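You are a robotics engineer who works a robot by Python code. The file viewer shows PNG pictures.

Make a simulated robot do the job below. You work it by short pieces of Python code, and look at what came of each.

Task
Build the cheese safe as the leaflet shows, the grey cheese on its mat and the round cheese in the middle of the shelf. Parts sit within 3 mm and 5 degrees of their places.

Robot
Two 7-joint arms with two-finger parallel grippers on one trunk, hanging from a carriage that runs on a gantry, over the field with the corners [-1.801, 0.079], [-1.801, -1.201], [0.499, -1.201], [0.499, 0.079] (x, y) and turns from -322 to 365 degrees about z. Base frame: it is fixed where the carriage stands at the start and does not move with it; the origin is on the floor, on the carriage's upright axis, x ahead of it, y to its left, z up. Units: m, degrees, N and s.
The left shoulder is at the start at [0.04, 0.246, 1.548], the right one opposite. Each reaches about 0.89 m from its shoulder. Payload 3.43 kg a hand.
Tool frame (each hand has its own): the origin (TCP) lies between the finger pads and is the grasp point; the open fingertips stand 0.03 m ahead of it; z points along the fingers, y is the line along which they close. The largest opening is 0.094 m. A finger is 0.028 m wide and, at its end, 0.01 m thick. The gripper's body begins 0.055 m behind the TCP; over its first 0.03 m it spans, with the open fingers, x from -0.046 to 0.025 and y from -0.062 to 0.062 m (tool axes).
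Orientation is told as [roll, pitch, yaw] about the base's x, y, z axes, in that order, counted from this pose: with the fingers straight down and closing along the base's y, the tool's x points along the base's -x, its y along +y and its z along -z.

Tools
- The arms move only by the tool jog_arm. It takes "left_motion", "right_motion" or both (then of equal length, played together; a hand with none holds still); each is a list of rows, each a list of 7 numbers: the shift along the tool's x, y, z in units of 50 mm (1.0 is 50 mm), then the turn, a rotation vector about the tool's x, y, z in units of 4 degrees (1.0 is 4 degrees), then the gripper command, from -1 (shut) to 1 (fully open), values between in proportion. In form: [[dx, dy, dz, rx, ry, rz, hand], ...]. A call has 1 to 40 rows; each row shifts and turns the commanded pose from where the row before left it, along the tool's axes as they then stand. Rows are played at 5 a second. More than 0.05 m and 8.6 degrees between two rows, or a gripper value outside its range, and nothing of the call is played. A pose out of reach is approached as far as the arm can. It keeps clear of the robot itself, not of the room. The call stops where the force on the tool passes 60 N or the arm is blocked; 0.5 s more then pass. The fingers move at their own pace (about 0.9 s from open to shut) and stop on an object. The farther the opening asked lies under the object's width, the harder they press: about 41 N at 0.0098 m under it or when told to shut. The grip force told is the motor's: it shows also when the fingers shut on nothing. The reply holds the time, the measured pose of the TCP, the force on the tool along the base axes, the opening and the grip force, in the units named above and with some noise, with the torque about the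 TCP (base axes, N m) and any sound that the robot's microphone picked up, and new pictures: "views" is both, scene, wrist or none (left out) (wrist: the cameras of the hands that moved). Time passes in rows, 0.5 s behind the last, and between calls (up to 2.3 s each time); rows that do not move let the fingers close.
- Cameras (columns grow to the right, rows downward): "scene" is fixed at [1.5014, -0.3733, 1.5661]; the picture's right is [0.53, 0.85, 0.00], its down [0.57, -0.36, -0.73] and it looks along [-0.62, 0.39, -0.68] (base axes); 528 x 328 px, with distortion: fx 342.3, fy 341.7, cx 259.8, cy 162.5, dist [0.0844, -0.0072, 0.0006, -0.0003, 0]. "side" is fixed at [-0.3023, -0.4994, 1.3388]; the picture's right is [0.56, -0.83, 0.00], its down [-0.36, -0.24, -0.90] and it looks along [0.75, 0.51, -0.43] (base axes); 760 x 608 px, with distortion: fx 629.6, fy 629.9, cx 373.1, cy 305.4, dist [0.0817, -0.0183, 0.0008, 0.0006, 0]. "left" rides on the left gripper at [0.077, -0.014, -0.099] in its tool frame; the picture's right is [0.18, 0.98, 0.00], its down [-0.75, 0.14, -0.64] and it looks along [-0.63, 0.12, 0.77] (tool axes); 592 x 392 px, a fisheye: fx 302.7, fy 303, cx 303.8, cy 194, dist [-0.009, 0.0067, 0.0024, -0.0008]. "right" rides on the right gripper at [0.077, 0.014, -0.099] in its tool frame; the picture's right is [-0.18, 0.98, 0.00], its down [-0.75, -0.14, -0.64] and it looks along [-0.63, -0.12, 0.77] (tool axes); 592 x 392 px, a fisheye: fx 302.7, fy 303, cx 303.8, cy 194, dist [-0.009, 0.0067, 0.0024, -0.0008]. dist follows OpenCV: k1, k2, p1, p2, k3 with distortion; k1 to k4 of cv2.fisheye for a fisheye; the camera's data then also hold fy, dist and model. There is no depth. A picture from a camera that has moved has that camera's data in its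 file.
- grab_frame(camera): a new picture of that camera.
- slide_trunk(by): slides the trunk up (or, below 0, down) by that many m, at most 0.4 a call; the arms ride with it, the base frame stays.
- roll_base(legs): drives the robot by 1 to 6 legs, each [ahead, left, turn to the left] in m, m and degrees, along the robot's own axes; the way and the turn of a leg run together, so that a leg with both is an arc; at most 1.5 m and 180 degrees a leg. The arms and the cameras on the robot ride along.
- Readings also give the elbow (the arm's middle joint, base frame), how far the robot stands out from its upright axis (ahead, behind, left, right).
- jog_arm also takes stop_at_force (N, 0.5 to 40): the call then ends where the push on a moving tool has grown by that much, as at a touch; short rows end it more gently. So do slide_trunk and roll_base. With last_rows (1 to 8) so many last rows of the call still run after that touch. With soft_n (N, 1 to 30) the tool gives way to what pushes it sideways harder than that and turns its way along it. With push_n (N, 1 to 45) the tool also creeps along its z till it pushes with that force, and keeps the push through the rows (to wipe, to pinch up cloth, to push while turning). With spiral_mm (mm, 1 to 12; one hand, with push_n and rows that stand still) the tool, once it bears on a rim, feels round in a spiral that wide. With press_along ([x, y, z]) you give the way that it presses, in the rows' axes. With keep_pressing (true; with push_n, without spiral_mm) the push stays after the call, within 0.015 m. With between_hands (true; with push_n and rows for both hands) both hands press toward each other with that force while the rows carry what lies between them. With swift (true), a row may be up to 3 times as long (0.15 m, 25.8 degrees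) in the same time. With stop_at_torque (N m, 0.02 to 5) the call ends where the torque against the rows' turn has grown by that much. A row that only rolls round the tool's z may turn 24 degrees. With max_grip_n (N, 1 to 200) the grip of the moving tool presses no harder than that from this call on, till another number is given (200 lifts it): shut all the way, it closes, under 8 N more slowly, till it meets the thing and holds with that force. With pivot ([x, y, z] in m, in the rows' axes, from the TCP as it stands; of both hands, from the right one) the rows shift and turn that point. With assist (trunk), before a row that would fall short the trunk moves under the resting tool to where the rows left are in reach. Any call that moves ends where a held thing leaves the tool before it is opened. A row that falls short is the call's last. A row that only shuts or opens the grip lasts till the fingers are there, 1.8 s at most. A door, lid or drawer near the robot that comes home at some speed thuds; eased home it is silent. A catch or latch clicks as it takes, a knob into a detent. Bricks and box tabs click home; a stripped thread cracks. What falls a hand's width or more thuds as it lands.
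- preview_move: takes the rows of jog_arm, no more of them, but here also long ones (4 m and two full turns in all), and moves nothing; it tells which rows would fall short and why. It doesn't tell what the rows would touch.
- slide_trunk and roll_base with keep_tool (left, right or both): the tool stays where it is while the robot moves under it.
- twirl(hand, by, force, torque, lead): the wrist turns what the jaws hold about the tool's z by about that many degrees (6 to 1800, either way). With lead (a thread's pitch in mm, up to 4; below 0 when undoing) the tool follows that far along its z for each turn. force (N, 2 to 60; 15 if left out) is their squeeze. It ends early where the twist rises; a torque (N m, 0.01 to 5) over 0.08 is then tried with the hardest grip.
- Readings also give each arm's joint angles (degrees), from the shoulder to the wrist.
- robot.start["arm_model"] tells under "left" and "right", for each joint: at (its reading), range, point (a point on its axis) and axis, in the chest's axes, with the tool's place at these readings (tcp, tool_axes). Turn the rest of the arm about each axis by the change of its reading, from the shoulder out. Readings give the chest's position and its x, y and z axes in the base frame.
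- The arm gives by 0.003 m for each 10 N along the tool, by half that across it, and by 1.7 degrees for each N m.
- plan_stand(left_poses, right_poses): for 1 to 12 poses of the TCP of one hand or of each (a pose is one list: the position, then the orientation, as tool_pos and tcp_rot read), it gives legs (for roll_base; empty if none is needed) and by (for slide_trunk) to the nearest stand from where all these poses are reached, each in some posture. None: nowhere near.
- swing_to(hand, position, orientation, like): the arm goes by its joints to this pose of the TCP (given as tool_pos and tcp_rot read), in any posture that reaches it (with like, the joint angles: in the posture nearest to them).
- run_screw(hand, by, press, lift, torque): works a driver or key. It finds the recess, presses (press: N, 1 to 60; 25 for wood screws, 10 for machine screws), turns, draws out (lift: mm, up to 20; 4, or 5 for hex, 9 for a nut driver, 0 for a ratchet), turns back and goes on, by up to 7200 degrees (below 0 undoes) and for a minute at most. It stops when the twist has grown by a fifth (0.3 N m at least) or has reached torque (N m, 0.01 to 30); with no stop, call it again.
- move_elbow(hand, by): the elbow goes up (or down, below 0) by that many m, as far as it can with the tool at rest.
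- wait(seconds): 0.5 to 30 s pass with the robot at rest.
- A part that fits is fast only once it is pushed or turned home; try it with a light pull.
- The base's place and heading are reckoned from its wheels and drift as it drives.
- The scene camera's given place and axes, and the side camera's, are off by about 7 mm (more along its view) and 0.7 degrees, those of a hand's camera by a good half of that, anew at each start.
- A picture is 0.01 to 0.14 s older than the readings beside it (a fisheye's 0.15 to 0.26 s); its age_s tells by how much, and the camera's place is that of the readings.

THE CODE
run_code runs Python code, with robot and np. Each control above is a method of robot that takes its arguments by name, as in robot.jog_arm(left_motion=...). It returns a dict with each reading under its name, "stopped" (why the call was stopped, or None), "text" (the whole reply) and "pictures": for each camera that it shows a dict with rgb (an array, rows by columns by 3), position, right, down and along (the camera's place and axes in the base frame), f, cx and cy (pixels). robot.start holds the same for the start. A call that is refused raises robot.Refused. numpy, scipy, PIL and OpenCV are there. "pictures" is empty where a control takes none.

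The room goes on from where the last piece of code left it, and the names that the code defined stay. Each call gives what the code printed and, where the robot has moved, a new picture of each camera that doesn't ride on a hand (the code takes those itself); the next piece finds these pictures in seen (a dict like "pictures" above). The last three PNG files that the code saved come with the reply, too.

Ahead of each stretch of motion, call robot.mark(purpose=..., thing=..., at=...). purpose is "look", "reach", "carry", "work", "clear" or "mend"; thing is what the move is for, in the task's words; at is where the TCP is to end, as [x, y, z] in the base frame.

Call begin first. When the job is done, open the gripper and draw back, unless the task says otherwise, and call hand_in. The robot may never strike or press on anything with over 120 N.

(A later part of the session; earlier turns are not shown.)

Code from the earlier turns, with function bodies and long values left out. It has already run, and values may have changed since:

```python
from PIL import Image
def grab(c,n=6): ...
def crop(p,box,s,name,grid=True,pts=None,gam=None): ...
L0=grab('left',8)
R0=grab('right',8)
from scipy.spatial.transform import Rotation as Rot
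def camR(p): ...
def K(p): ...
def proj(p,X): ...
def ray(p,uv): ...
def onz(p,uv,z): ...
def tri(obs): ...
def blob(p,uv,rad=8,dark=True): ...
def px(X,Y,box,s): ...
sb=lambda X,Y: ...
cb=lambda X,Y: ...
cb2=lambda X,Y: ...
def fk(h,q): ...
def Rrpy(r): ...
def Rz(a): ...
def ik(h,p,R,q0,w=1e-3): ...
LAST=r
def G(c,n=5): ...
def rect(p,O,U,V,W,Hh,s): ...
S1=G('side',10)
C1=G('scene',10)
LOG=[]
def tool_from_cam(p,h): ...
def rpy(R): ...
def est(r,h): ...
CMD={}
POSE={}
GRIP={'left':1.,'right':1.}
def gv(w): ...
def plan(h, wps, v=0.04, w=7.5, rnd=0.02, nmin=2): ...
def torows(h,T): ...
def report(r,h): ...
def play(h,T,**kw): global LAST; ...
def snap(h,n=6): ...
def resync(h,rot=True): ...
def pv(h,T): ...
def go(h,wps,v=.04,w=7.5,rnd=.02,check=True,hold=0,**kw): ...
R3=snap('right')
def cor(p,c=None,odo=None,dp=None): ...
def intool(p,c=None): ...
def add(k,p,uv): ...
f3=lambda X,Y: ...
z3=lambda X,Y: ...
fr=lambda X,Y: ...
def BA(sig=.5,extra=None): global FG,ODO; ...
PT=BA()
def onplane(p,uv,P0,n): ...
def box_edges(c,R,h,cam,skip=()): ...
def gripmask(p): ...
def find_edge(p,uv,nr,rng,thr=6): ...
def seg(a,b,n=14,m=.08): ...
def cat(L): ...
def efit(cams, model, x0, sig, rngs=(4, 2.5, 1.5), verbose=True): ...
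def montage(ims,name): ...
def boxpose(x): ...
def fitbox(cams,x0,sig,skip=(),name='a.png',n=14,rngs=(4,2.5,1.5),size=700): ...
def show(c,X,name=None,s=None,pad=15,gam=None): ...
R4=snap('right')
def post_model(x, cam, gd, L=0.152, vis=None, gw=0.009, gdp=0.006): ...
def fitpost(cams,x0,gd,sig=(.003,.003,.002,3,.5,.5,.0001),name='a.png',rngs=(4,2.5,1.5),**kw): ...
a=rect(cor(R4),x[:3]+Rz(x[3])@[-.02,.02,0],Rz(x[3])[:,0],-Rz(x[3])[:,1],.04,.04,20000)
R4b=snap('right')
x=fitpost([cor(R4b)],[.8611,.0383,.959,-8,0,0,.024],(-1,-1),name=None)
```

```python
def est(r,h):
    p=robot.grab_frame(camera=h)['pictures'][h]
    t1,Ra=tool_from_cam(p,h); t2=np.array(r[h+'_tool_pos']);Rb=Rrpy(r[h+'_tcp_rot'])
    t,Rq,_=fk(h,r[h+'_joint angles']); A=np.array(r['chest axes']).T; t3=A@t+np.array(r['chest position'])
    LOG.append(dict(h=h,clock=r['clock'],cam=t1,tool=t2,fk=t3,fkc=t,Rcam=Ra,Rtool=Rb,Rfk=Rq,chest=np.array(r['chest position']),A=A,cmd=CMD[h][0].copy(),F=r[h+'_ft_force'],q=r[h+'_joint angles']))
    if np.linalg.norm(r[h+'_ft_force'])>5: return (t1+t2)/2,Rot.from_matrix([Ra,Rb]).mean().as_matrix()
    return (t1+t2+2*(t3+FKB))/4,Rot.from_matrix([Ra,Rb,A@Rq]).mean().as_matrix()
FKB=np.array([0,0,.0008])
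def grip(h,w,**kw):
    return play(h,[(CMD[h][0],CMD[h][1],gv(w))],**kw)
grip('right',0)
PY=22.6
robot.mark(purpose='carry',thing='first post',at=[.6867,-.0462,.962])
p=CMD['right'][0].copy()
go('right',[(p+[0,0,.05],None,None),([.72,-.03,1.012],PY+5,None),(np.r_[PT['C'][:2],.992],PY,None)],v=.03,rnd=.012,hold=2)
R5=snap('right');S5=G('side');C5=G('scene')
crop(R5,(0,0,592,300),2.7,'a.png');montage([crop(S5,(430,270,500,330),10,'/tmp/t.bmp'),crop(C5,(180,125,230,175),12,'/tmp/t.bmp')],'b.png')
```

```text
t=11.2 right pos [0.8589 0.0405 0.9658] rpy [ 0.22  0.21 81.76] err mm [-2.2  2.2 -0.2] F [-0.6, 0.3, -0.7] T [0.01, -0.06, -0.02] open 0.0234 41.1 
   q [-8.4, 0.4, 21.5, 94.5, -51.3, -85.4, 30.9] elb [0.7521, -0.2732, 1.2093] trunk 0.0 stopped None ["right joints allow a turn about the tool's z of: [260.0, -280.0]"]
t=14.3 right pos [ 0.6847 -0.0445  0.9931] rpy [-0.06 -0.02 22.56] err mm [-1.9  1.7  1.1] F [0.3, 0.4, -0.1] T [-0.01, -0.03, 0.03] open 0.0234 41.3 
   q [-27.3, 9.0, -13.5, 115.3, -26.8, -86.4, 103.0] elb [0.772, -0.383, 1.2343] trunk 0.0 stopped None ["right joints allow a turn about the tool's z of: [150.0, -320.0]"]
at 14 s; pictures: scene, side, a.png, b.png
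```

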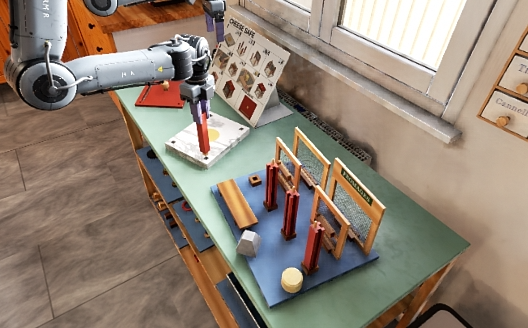

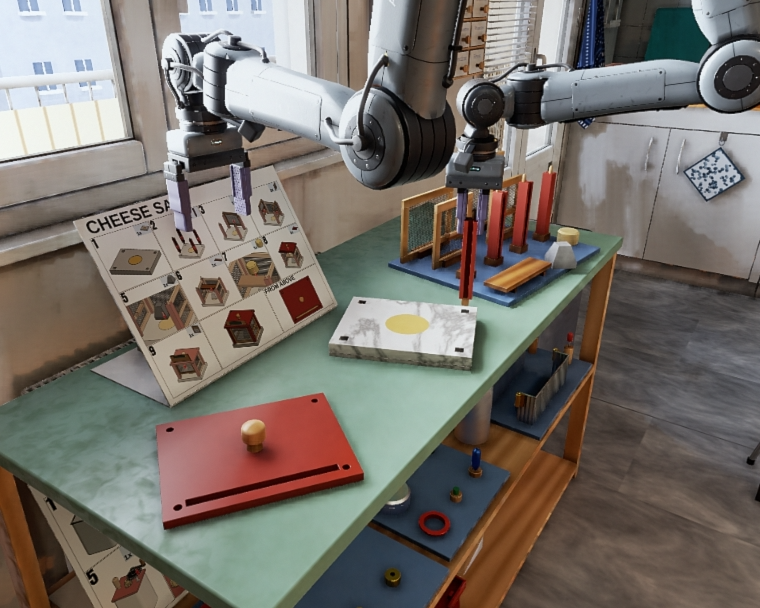

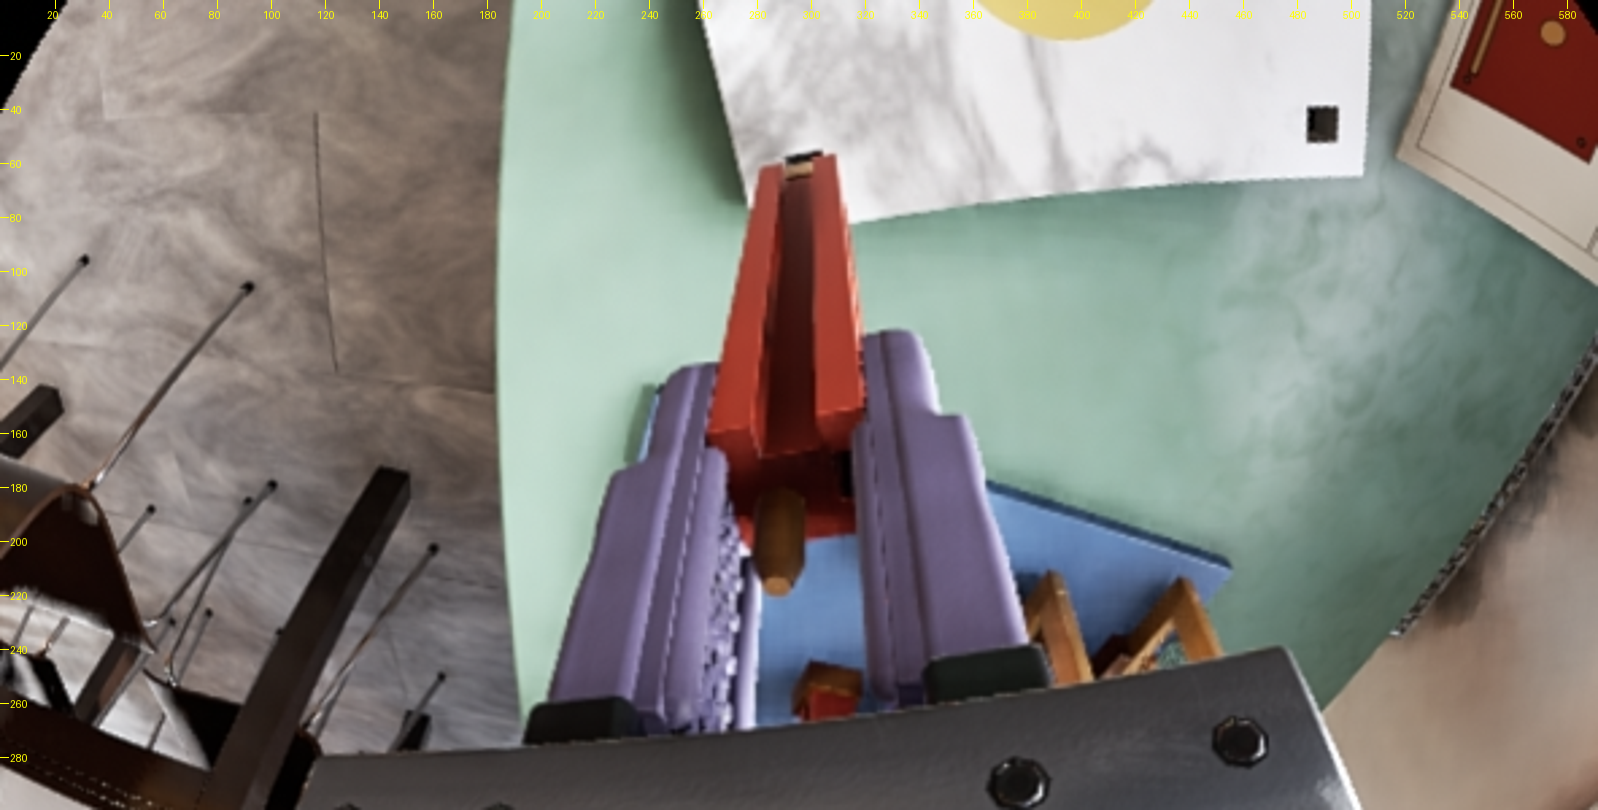

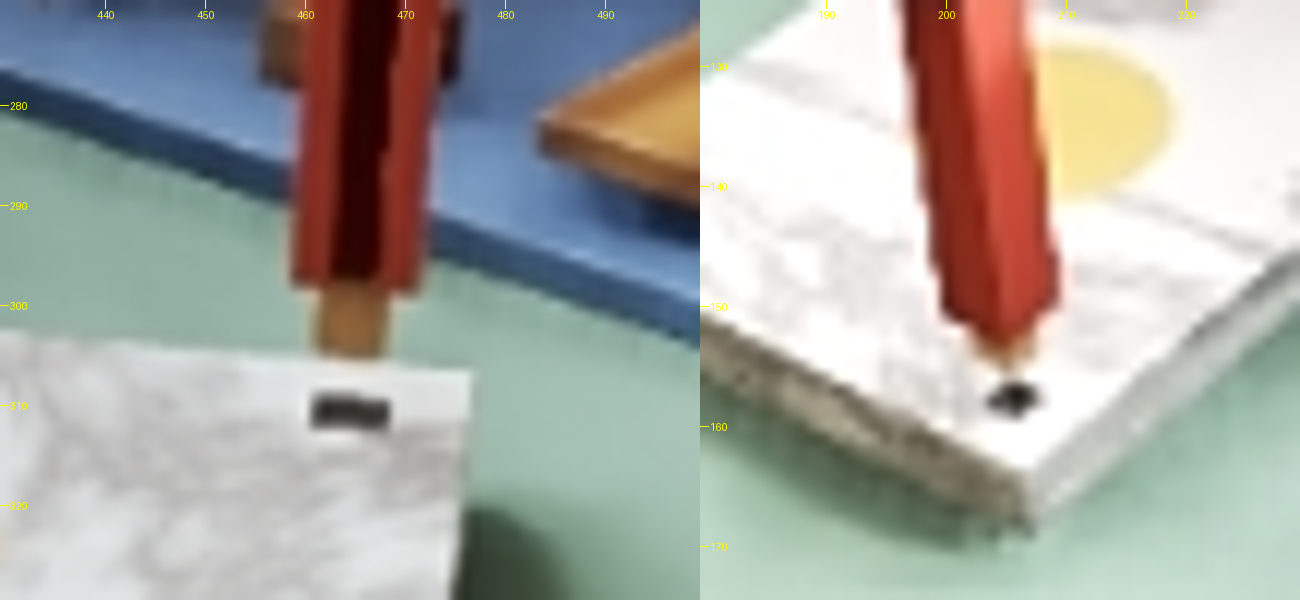

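```python
def circ(c,r,n=36):
    t=np.linspace(0,2*np.pi,n,endpoint=False);return np.array(c)+r*np.c_[np.cos(t),np.sin(t),0*t],np.c_[-np.sin(t),np.cos(t),0*t]
def rectl(cx,cy,hx,hy,z=0,n=20,m=.06):
    c=[(cx-hx,cy-hy,z),(cx+hx,cy-hy,z),(cx+hx,cy+hy,z),(cx-hx,cy+hy,z)]
    return [seg(c[i],c[(i+1)%4],n,m) for i in range(4)]
HP={'A':(-.075,.1),'B':(.075,.1),'C':(.075,-.1),'D':(-.075,-.1)}
def plate_model(x,i=0,holes='ABCD',mat=True):
    L=rectl(0,0,x[4]/2,x[5]/2)
    for k in holes: L+=rectl(*HP[k],x[6]/2,x[6]/2,n=3,m=.3)
    if mat: L.append(circ([0,0,0.0003],x[7]))
    X,T=cat(L);R=Rz(x[3]);return np.array(x[:3])+X@R.T,T@R.T
pc=np.mean([PT[k] for k in 'ABCD'],0)
PL=efit([cor(L0),cor(R0),cor(S1),cor(C1)],plate_model,[*pc,22.6,.18,.23,.013,.037],[.002,.002,.0005,1,.003,.003,.002,.003],rngs=(3,2,1.5))
montage([show(cor(c),plate_model(PL)[0],s=4) for c in (L0,R0)],'a.png')
print(onz(cor(S1),[(406.7,323.6)],PL[2]))
def plate_in(c,holes='ABCD',mat=True,rngs=(3,2,1.5)):
    return efit([c],lambda x,i:plate_model(x,i,holes,mat),PL,[.003,.003,.001,.3,1e-5,1e-5,3e-4,2e-4],rngs=rngs)
c=cor(R5);pl=plate_in(c)
xp=fitpost([c],[*(R5['tool'][0]-[0,0,.0067]),PY,0,0,.024],(-1,1),name=None)
montage([show(c,np.vstack([plate_model(pl)[0][104:116],post_model(xp,None,(-1,1),vis=post_model(xp,c['position'],(-1,1)))[0]]),s=5),crop(R5,(272,45,322,85),20,'/tmp/t.bmp',pts=proj(c,plate_model(pl)[0]))],'b.png')
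def tip(xp,L=.17): return xp[:3]-Rot.from_rotvec(np.radians([xp[4],xp[5],0])).as_matrix()[:,2]*L
print('tip-hole (a,b,z) mm',(Rz(-pl[3])@(tip(xp)-pl[:3])-np.r_[HP['C'],0])*1000)
```

```text
fit [ 0.5791  0.0174  0.8033 22.5185  0.1949  0.2447  0.0142  0.0397] 
 sd [0.0001 0.0001 0.0001 0.0497 0.0003 0.0002 0.0002 0.0001] n [138, 78, 164, 164] med px 0.13
[[0.5793 0.0174 0.8033]]
fit [ 0.5773  0.0175  0.8041 22.7054  0.1949  0.2447  0.0143  0.0398] 
 sd [0.0001 0.0002 0.0003 0.0898 0.     0.     0.0002 0.0002] n [61] med px 0.16
fit [ 0.6841 -0.0449  0.9856 22.9044 -0.4075  0.0352  0.0239] 
 sd [0.0006 0.0001 0.0008 0.7214 0.0857 0.298  0.0001] n [75] med px 0.31
tip-hole (a,b,z) mm [-1.1601  0.1776 11.5902]
at 14 s; pictures: a.png, b.png
```

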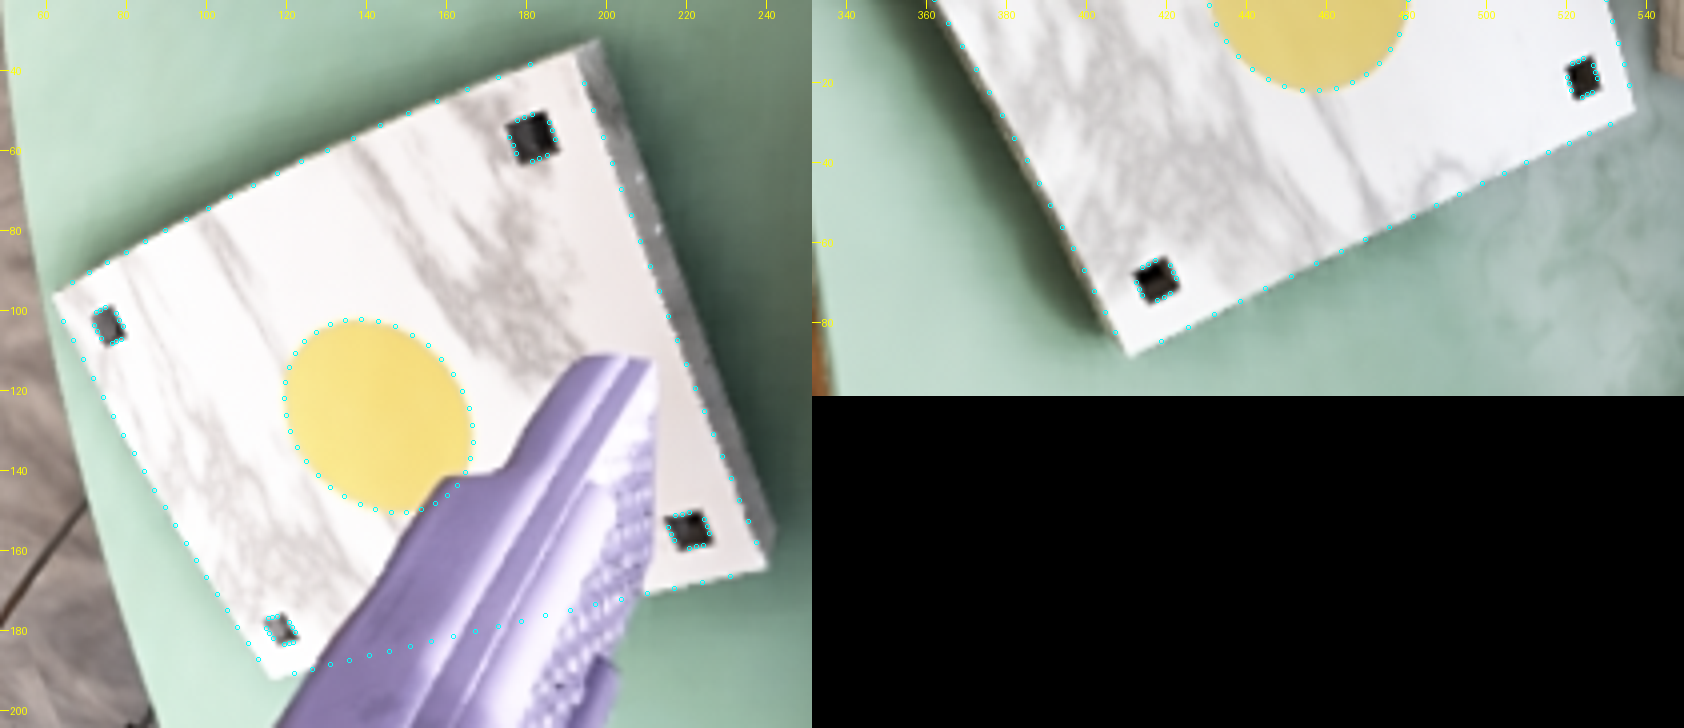

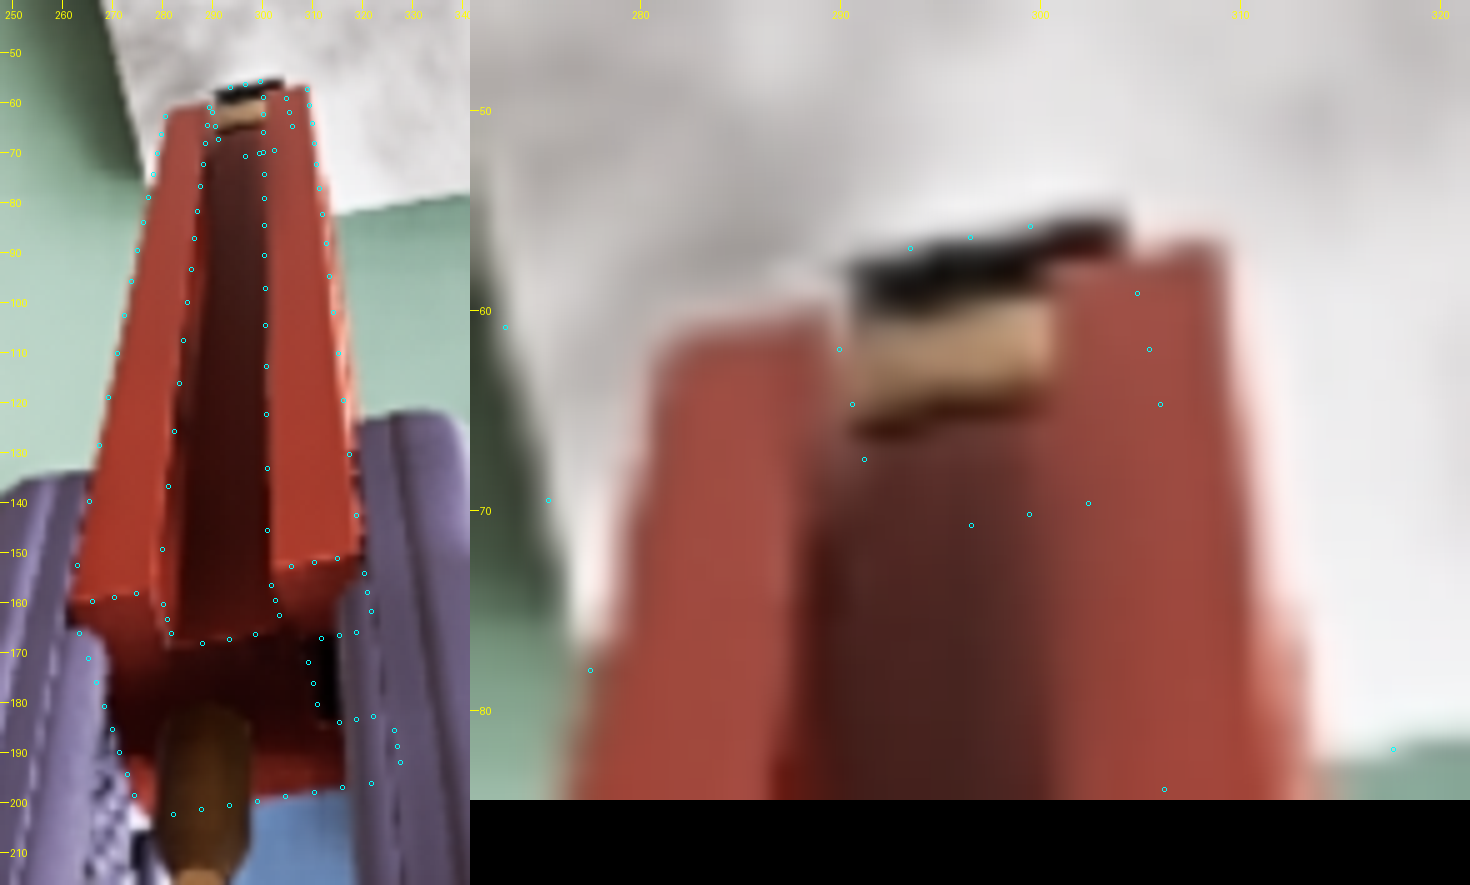

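```python
xb=fitbox([cor(S5),cor(C5)],[xp[0]+.0018,xp[1],xp[2],22.6,0,0,.024,.024,.152],[.003,.003,.001,.5,.5,.5,.0006,.0006,.003],(lambda a:a[2]>0,),name='a.png',rngs=(2,1.5))
print('tip-hole',(Rz(-PL[3])@(tip(xb)-PL[:3])-np.r_[HP['C'],0])*1000)
t0=tip(xb,xb[8])
xt=fitbox([cor(S5)],[*t0,22.6,0,0,.013,.013,.017],[.001,.001,.0001,.01,.01,.01,.0001,.002,.003],(lambda a:a[2]>0,),name='b.png',rngs=(2,1.5))
print('tenon-hole',(Rz(-PL[3])@(xt[:3]-PL[:3])-np.r_[HP['C'],0])*1000)
zz=lambda X,Y:px(X-470,Y,(272,45),20)
for nm,uv,z in(('shoulder',[zz(650,332),zz(1228,237)],xp[2]-.152),('tenon tip',[zz(950,308)],xp[2]-.170),('hole',[zz(843,260),zz(1128,208)],pl[2])):
    print(nm,((onz(c,uv,z)-pl[:3])@Rz(pl[3])-np.r_[HP['C'],0])*1000)
```

```text
fit [ 0.6854 -0.0452  0.9858 22.9771 -0.1642  0.0427  0.0236  0.0243  0.1511] 
 sd [0.0008 0.0004 0.001  0.4382 0.2453 0.4025 0.0006 0.0003 0.0012] n [71, 35] med px 0.2
tip-hole [-1.0388  1.0289 12.4981]
fit [ 0.6854 -0.0458  0.8347 22.6    -0.     -0.      0.013   0.0124  0.0167] 
 sd [0.0009 0.0005 0.0001 0.01   0.01   0.01   0.0001 0.0008 0.0009] n [10] med px 0.11
tenon-hole [-0.9839  0.9081 31.4447]
shoulder [[-12.9999 -12.1672  29.5859]
 [-12.3473  12.5118  29.5859]]
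tenon tip [[-6.8353 -0.8264 11.5859]]
hole [[-7.236  -6.0791  0.    ]
 [-7.162   7.5002  0.    ]]
at 14 s; pictures: a.png, b.png
```

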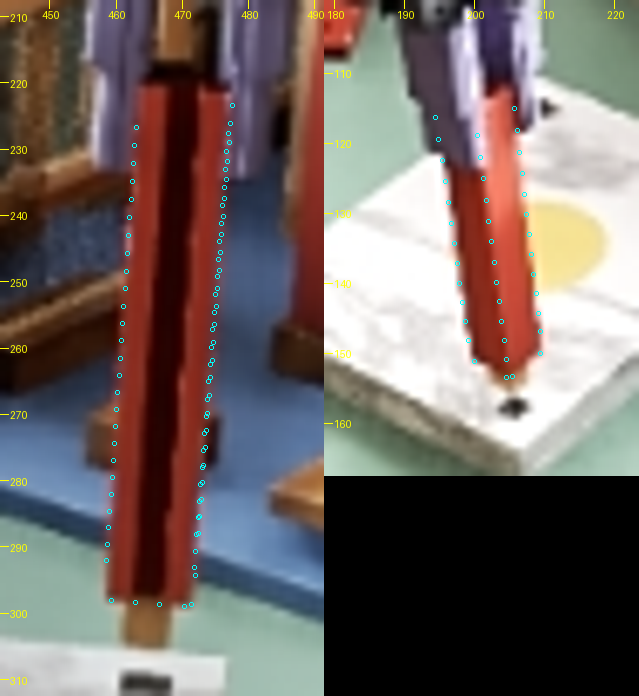

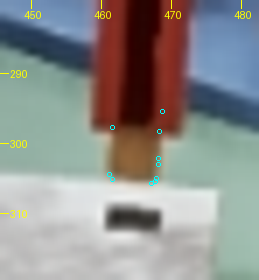

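```python
PY=22.6
def ab(a,b,z=0): return Rz(PY)@np.array([a,b,z])/1000
p=CMD['right'][0].copy();z0=POSE['right'][0][2]
r=go('right',[(p+ab(.9,-.3,-7),None,None),(p+ab(.9,-.3,-33),None,None)],v=.004,rnd=0,stop_at_force=8)
print('down',(z0-POSE['right'][0][2])*1000)
R6=snap('right');S6=G('side');C6=G('scene')
montage([crop(R6,(230,30,370,230),4,'/tmp/t.bmp'),crop(S6,(430,270,500,330),8,'/tmp/t.bmp'),crop(C6,(180,125,230,175),10,'/tmp/t.bmp')],'b.png')
```

```text
t=17.0 right pos [ 0.6863 -0.0444  0.9622] rpy [-0.22  0.11 22.68] err mm [-1.3  1.6  3.2] F [1.6, -2.4, 6.4] T [-0.36, 0.02, 0.0] open 0.0234 41.1 
   q [-25.2, 12.0, -16.4, 109.6, -24.7, -81.6, 104.3] elb [0.7858, -0.3759, 1.2329] trunk 0.0 stopped None ["right joints allow a turn about the tool's z of: [160.0, -360.0]"]
down 30.958004330037813
at 17 s; pictures: scene, side, b.png
```

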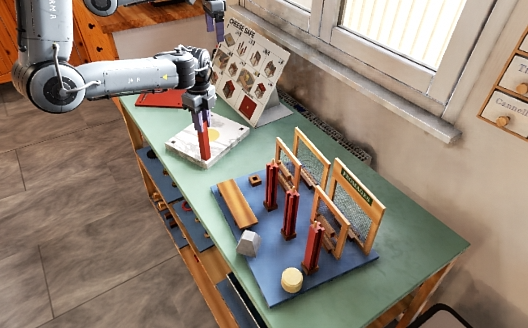

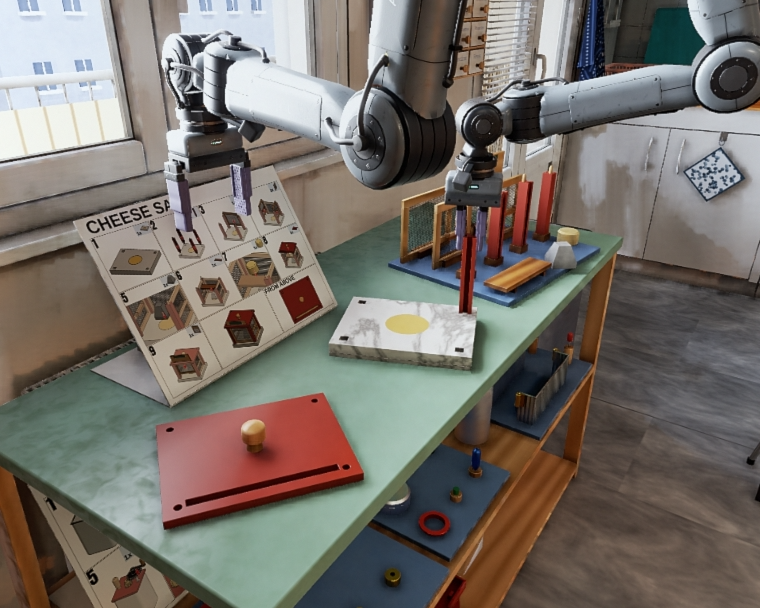

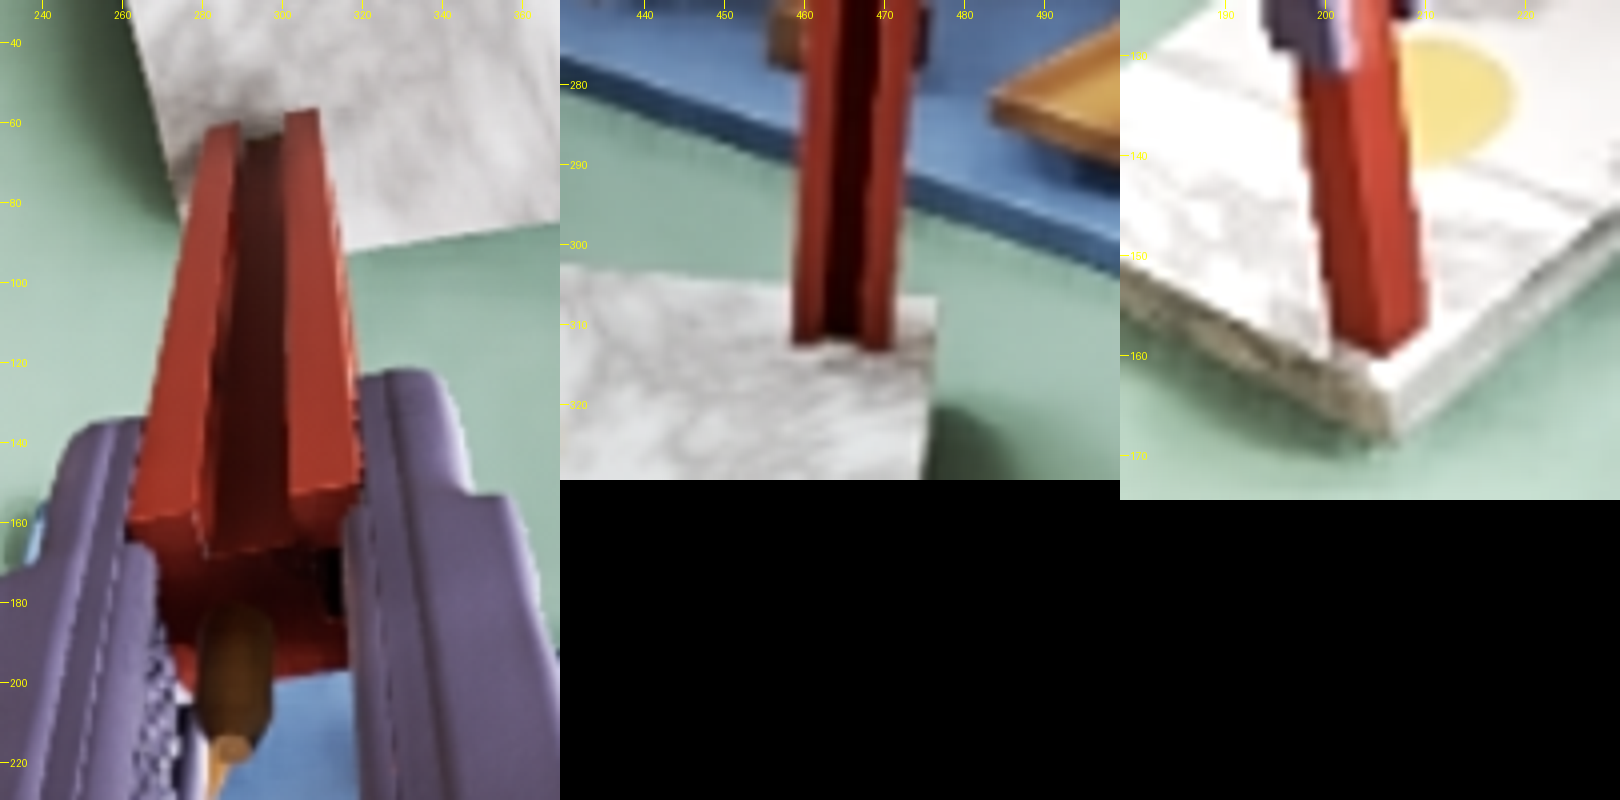

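```python
robot.mark(purpose='work',thing='first post',at=[.686,-.045,.962])
p=CMD['right'][0].copy()
r=go('right',[(p+ab(0,-.7,-3.5),None,None)],v=.004,rnd=0,hold=2)
R7=snap('right')
for R_ in (R6,R7):
    c=cor(R_);pl=plate_in(c,'ABD');xp=fitpost([c],[*(R_['tool'][0]-[0,0,.0067]),PY,0,0,.024],(-1,1),name=None)
    print('foot-hole',(Rz(-pl[3])@(tip(xp,.152)-pl[:3])-np.r_[HP['C'],0])*1000)
```

```text
t=18.1 right pos [ 0.686  -0.0444  0.9627] rpy [-0.08  0.11 22.74] err mm [-1.8  2.3  7.2] F [-2.6, -2.9, 15.1] T [-0.46, 0.49, -0.03] open 0.0234 41.6 
   q [-25.2, 12.2, -16.7, 109.7, -24.5, -81.4, 104.4] elb [0.7895, -0.3745, 1.2338] trunk 0.0 stopped None ["right joints allow a turn about the tool's z of: [160.0, -360.0]"]
fit [ 0.5776  0.0175  0.8042 22.5747  0.1949  0.2447  0.0144  0.04  ] 
 sd [0.0002 0.0002 0.0003 0.108  0.     0.     0.0003 0.0002] n [56] med px 0.13
fit [ 0.6857 -0.045   0.9546 23.1477 -0.5648  0.1152  0.0239] 
 sd [0.0005 0.0001 0.0007 0.6865 0.0846 0.2902 0.0001] n [75] med px 0.32
foot-hole [-0.0435 -0.4616 -1.5879]
fit [ 0.5773  0.0169  0.8045 22.8471  0.1949  0.2447  0.0144  0.0399] 
 sd [0.0002 0.0002 0.0003 0.1063 0.     0.     0.0003 0.0002] n [56] med px 0.17
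fit [ 0.6854 -0.045   0.9553 23.0148 -0.422   0.1758  0.0239] 
 sd [0.0006 0.0001 0.0008 0.7276 0.0863 0.3071 0.0001] n [74] med px 0.31
foot-hole [-0.3036  0.2124 -1.18  ]
at 18 s; pictures: scene, side
```

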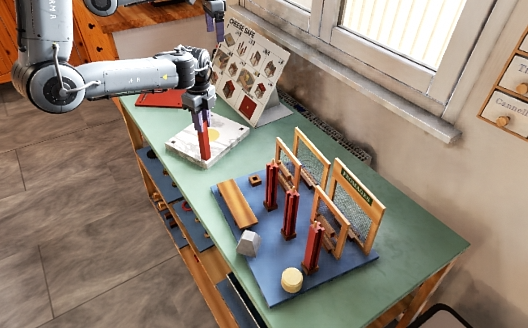

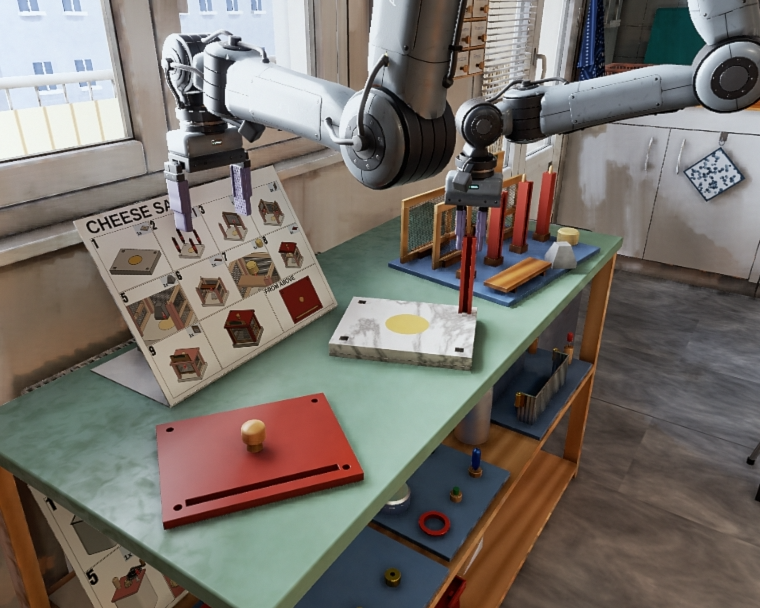

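```python
CMD['right']=(CMD['right'][0]+np.array([-1.8,1.8,.8])/1000,CMD['right'][1])
x2=fitpost([cor(R4)],[.9675,.0245,.959,-8,0,0,.024],(1,-1),sig=(.003,.003,.0003,2,.3,.3,.0001),name=None)
assert np.linalg.norm(x2[:2]-[.9675,.0245])<.005
def release(h,w,up=0.,n=2):
    p,R=CMD[h];T=[]
    if up: p=p+[0,0,up];T.append((p,R,GRIP[h]))
    return T+[(p,R,gv(w))]*n
def chain(h,T,wps,**kw):
    c,g=CMD[h],GRIP[h];CMD[h]=(T[-1][0],T[-1][1]);GRIP[h]=T[-1][2]
    T2=plan(h,wps,**kw);CMD[h]=c;GRIP[h]=g;return T+T2
def run(h,T,hold=0,**kw):
    T=T+[T[-1]]*hold;t=pv(h,T)
    if not t.startswith('every row'): raise Exception('preview: '+t)
    return play(h,T,**kw)
p=CMD['right'][0].copy()
robot.mark(purpose='clear',thing='first post',at=[float(p[0]),float(p[1]),1.025])
run('right',release('right',.052,.0055,1))
robot.mark(purpose='reach',thing='second post',at=[float(x2[0]),float(x2[1]),.966])
go('right',[(np.r_[p[:2],1.027],None,None),(np.r_[x2[:2],1.027],82,None),(np.r_[x2[:2],1.005],82,None)],rnd=.012,hold=1)
R8=snap('right');S8=G('side');C8=G('scene')
x=fitpost([cor(R8)],x2,(1,-1),sig=(.003,.003,.001,2,.3,.3,.0001));print('post-tool',(x[:3]-POSE['right'][0])*1000)
```

```text
fit [ 0.9686  0.0245  0.9591 -8.1608 -0.0096 -0.4498  0.024 ] 
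 sd [0.0004 0.0002 0.0003 0.3465 0.1176 0.2919 0.0001] n [114] med px 0.19
t=19.0 right pos [ 0.6863 -0.0443  0.9622] rpy [-0.13  0.27 22.35] err mm [0.3 0.7 0.4] F [-0.9, 0.7, -0.2] T [0.01, -0.03, 0.03] open 0.0523 0.1 
   q [-25.4, 11.7, -16.1, 109.7, -24.6, -81.5, 104.2] elb [0.79, -0.3752, 1.2354] trunk 0.0 stopped None ["right joints allow a turn about the tool's z of: [160.0, -360.0]"]
t=22.9 right pos [0.9683 0.0245 1.0013] rpy [ 0.13  0.44 81.83] err mm [-0.3  0.  -3.7] F [-0.3, 0.9, 0.5] T [0.02, 0.0, 0.01] open 0.0523 0.0 
   q [-3.7, -3.7, 36.3, 97.5, -19.2, -92.9, -16.5] elb [0.7383, -0.2518, 1.2052] trunk 0.0 stopped None ["right joints allow a turn about the tool's z of: [270.0, -200.0]"]
fit [ 0.9679  0.0227  0.9583 -8.0094 -0.0746 -0.2923  0.024 ] 
 sd [0.0002 0.0004 0.0007 0.3959 0.2274 0.1294 0.0001] n [102] med px 0.26
post-tool [ -0.415   -1.8211 -43.0293]
at 23 s; pictures: scene, side, a.png
```

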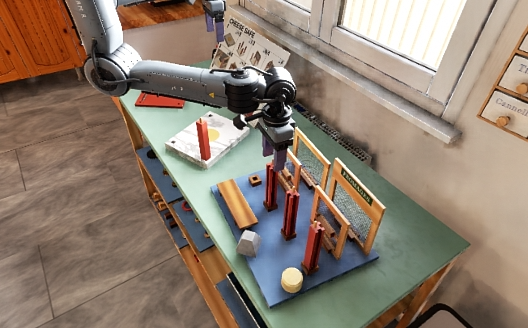

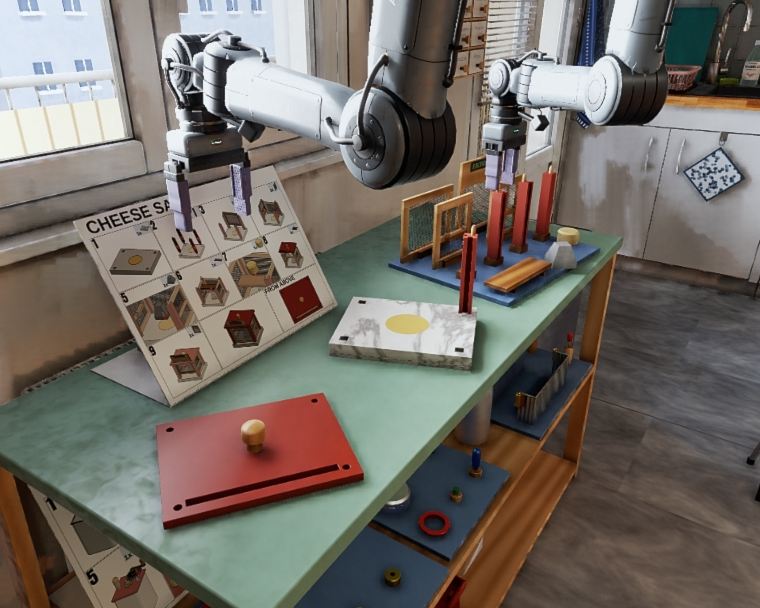

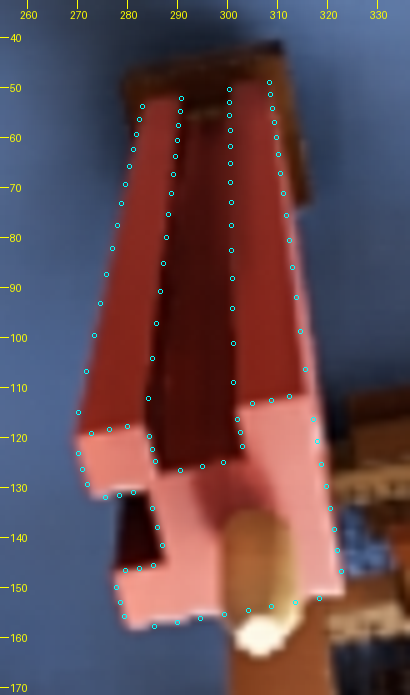

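```python
def blend(h,gp=.7,gr=.5):
    p,R=CMD[h];q,Q=POSE[h]
    CMD[h]=(p+gp*(q-p),Rot.from_rotvec(gr*Rot.from_matrix(Q@R.T).as_rotvec()).as_matrix()@R)
def take_post(x):
    blend('right')
    tgt=CMD['right'][0]+(x[:3]+[0,0,.007]-POSE['right'][0])
    T=plan('right',[(tgt,82,.045)],v=.02);T+=[T[-1],(T[-1][0],T[-1][1],-1.)]
    return run('right',T)
take_post(x)
PW=np.array([.5774,.0174,.804])
def hole(k): return PW+Rz(PY)@np.r_[HP[k],0]
assert .021<LAST['right_opening']<.026
robot.mark(purpose='carry',thing='second post',at=[*map(float,hole('A')[:2]),.962])
p=CMD['right'][0].copy()
go('right',[(p+[0,0,.05],None,None),([.78,.05,1.016],90,None),(np.r_[hole('A')[:2]+[.03,0],1.012],PY+88,None),(np.r_[hole('A')[:2],.989],PY+90,None)],v=.035,rnd=.012,hold=2)
def check_post(k,gd,yaw):
    global Rk,Sk,Ck
    Rk=snap('right');Sk=G('side');Ck=G('scene');SH.append((k,Rk,Sk,Ck))
    c=cor(Rk);pl=plate_in(c,rngs=(4,2,1.5))
    xp=fitpost([c],[*(Rk['tool'][0]-[0,0,.007]),yaw,0,0,.024],gd,sig=(.001,.001,.001,1,.5,.5,.0001),name=None,L=.151)
    d1=(Rz(-pl[3])@(tip(xp)-pl[:3])-np.r_[HP[k],0])*1000
    xb=fitbox([cor(Sk),cor(Ck)],[*(xp[:3]+PL[:3]-pl[:3]),22.6,0,0,.024,.024,.151],[.002,.002,.001,.5,.3,.3,.0003,.0003,.001],(lambda a:a[2]>0,),name='a.png',rngs=(2,1.5))
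    d2=(Rz(-PL[3])@(tip(xb)-PL[:3])-np.r_[HP[k],0])*1000
    print('hand',d1,'fixed',d2)
    X=np.vstack([plate_model(pl)[0],post_model(xp,None,gd,vis=post_model(xp,c['position'],gd))[0]])
    crop(Rk,(0,0,592,260),2.7,'b.png',pts=proj(c,X))
    return d1,d2
SH=[]
d1,d2=check_post('A',(1,-1),PY)
```

```text
t=24.9 right pos [0.9676 0.023  0.9669] rpy [ 0.23  0.01 81.89] err mm [-0.3  0.3  0.5] F [-0.2, 0.4, 0.6] T [0.0, 0.01, 0.02] open 0.0233 40.9 
   q [-4.6, -2.2, 34.9, 91.9, -18.5, -86.8, -15.7] elb [0.7469, -0.2566, 1.206] trunk 0.0 stopped None ["right joints allow a turn about the tool's z of: [260.0, -260.0]"]
t=29.2 right pos [0.4698 0.0819 0.9924] rpy [  0.09  -0.14 112.31] err mm [0.1 1.  3.4] F [-0.6, 0.4, -1.5] T [-0.04, 0.0, -0.01] open 0.0233 40.5 
   q [5.0, -4.9, -44.1, 82.7, -11.4, -89.6, 26.1] elb [0.7008, -0.1954, 1.2187] trunk 0.0 stopped None ["right joints allow a turn about the tool's z of: [110.0, -330.0]"]
fit [ 0.578   0.018   0.8034 22.5581  0.1949  0.2447  0.0143  0.0398] 
 sd [0.0002 0.0002 0.0004 0.102  0.     0.     0.0002 0.0001] n [68] med px 0.15
fit [ 0.4696  0.0825  0.986  23.0252  0.1526 -0.1524  0.0239] 
 sd [0.0001 0.0004 0.0006 0.6301 0.3048 0.0869 0.0001] n [73] med px 0.37
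fit [ 0.4717  0.0829  0.9853 23.4281  0.102   0.0374  0.0238  0.0232  0.1515] 
 sd [0.0006 0.0005 0.0008 0.5388 0.2179 0.2515 0.0003 0.0003 0.0008] n [73, 35] med px 0.19
hand [ 0.1798  1.3765 12.6039] fixed [ 0.8684  1.9134 12.0696]
at 29 s; pictures: scene, side, a.png, b.png
```

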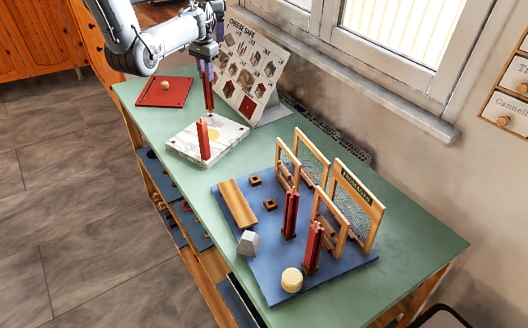

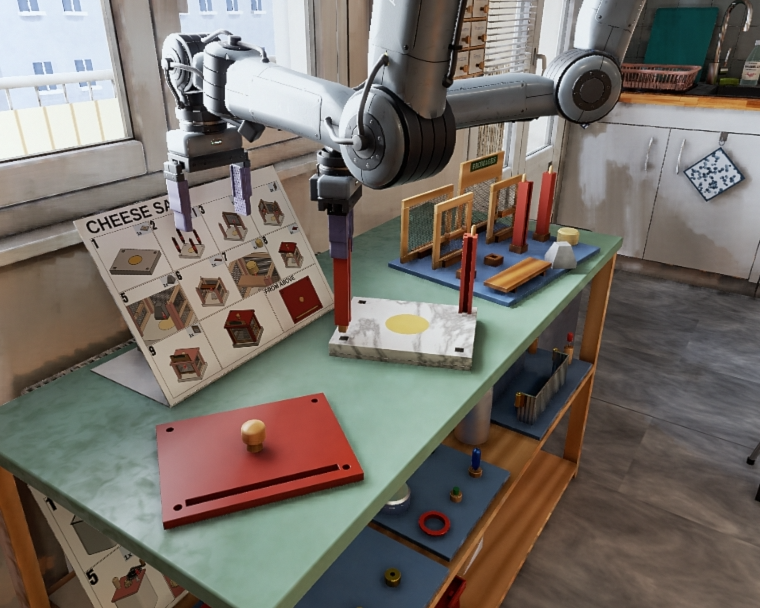

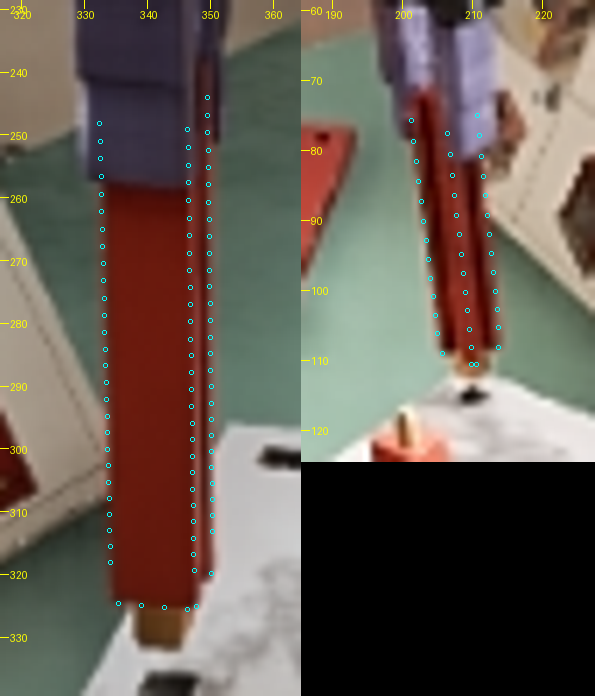

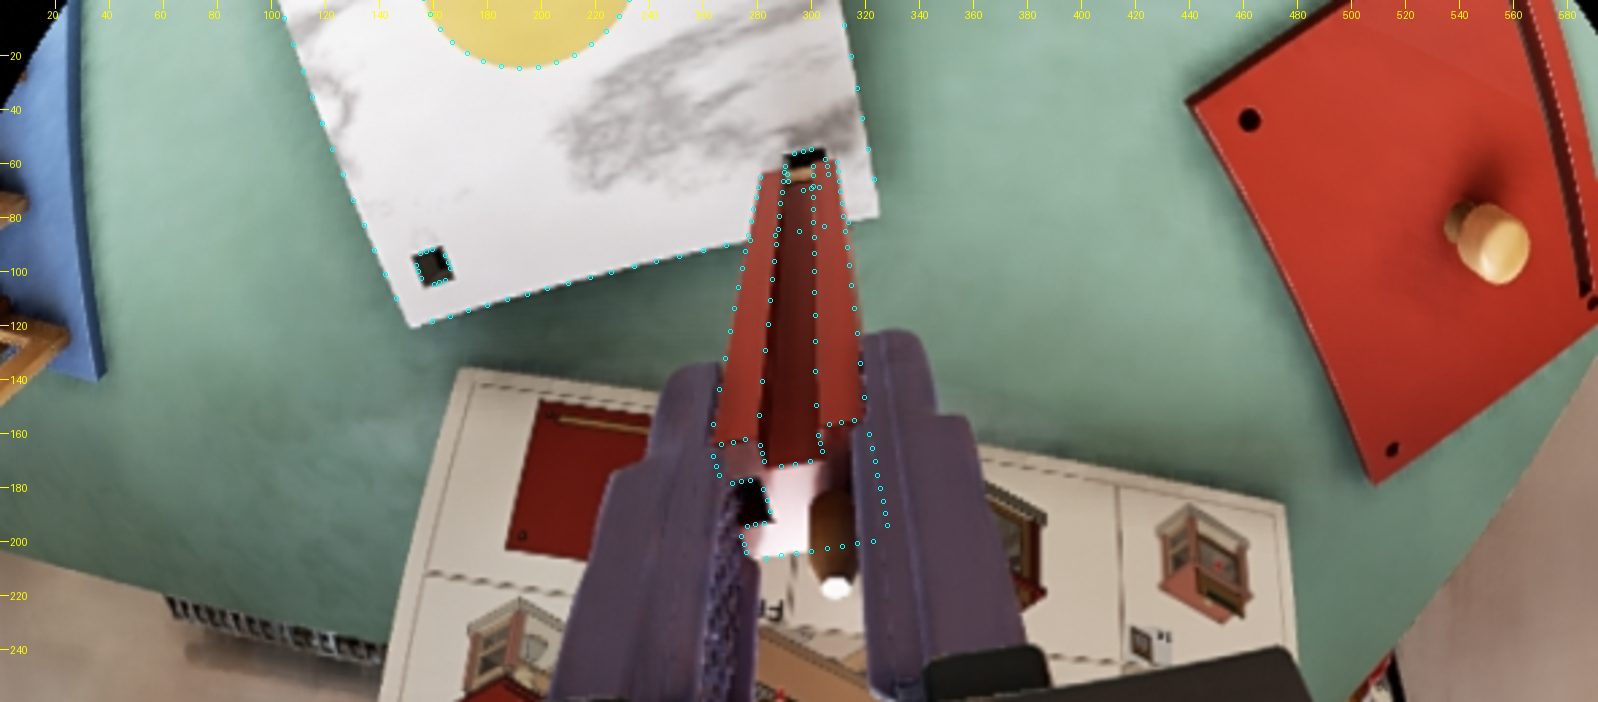

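```python
def set_post(d):
    p=CMD['right'][0].copy();z0=POSE['right'][0][2];dn=d[2]+18.7
    r=go('right',[(p+ab(-d[0],-d[1],-min(7,d[2]-4)),None,None),(p+ab(-d[0],-d[1],-dn-3.3),None,None)],v=.0045,rnd=0,stop_at_force=14)
    print('down',(z0-POSE['right'][0][2])*1000,'of',dn);return r
r=set_post([.4,1.7,12.3])
Rk=snap('right');Sk=G('side')
montage([crop(Rk,(230,30,370,230),4,'/tmp/t.bmp'),show(cor(Sk),[hole('A')],s=10,pad=30)],'b.png')
```

```text
t=32.0 right pos [0.4701 0.0804 0.9623] rpy [ -0.02  -0.19 112.41] err mm [0.1 1.3 7.6] F [-0.3, 0.0, -0.3] T [0.07, 0.03, 0.0] open 0.0232 41.0 
   q [6.0, -4.6, -45.5, 77.4, -10.6, -84.7, 26.5] elb [0.7, -0.1909, 1.2138] trunk 0.0 stopped stopped in row 10 (right hand): the force on the tool changed by as much as was asked; the commanded pose now lies on the row's line, as far along as the tool got ["right joints allow a turn about the tool's z of: [80.0, -330.0]", "stopped in row 10 (right hand): the force on the tool changed by as much as was asked; the commanded pose now lies on the row's line, as far along as the tool got"]
down 30.026911910780775 of 31.0
at 32 s; pictures: scene, side, b.png
```

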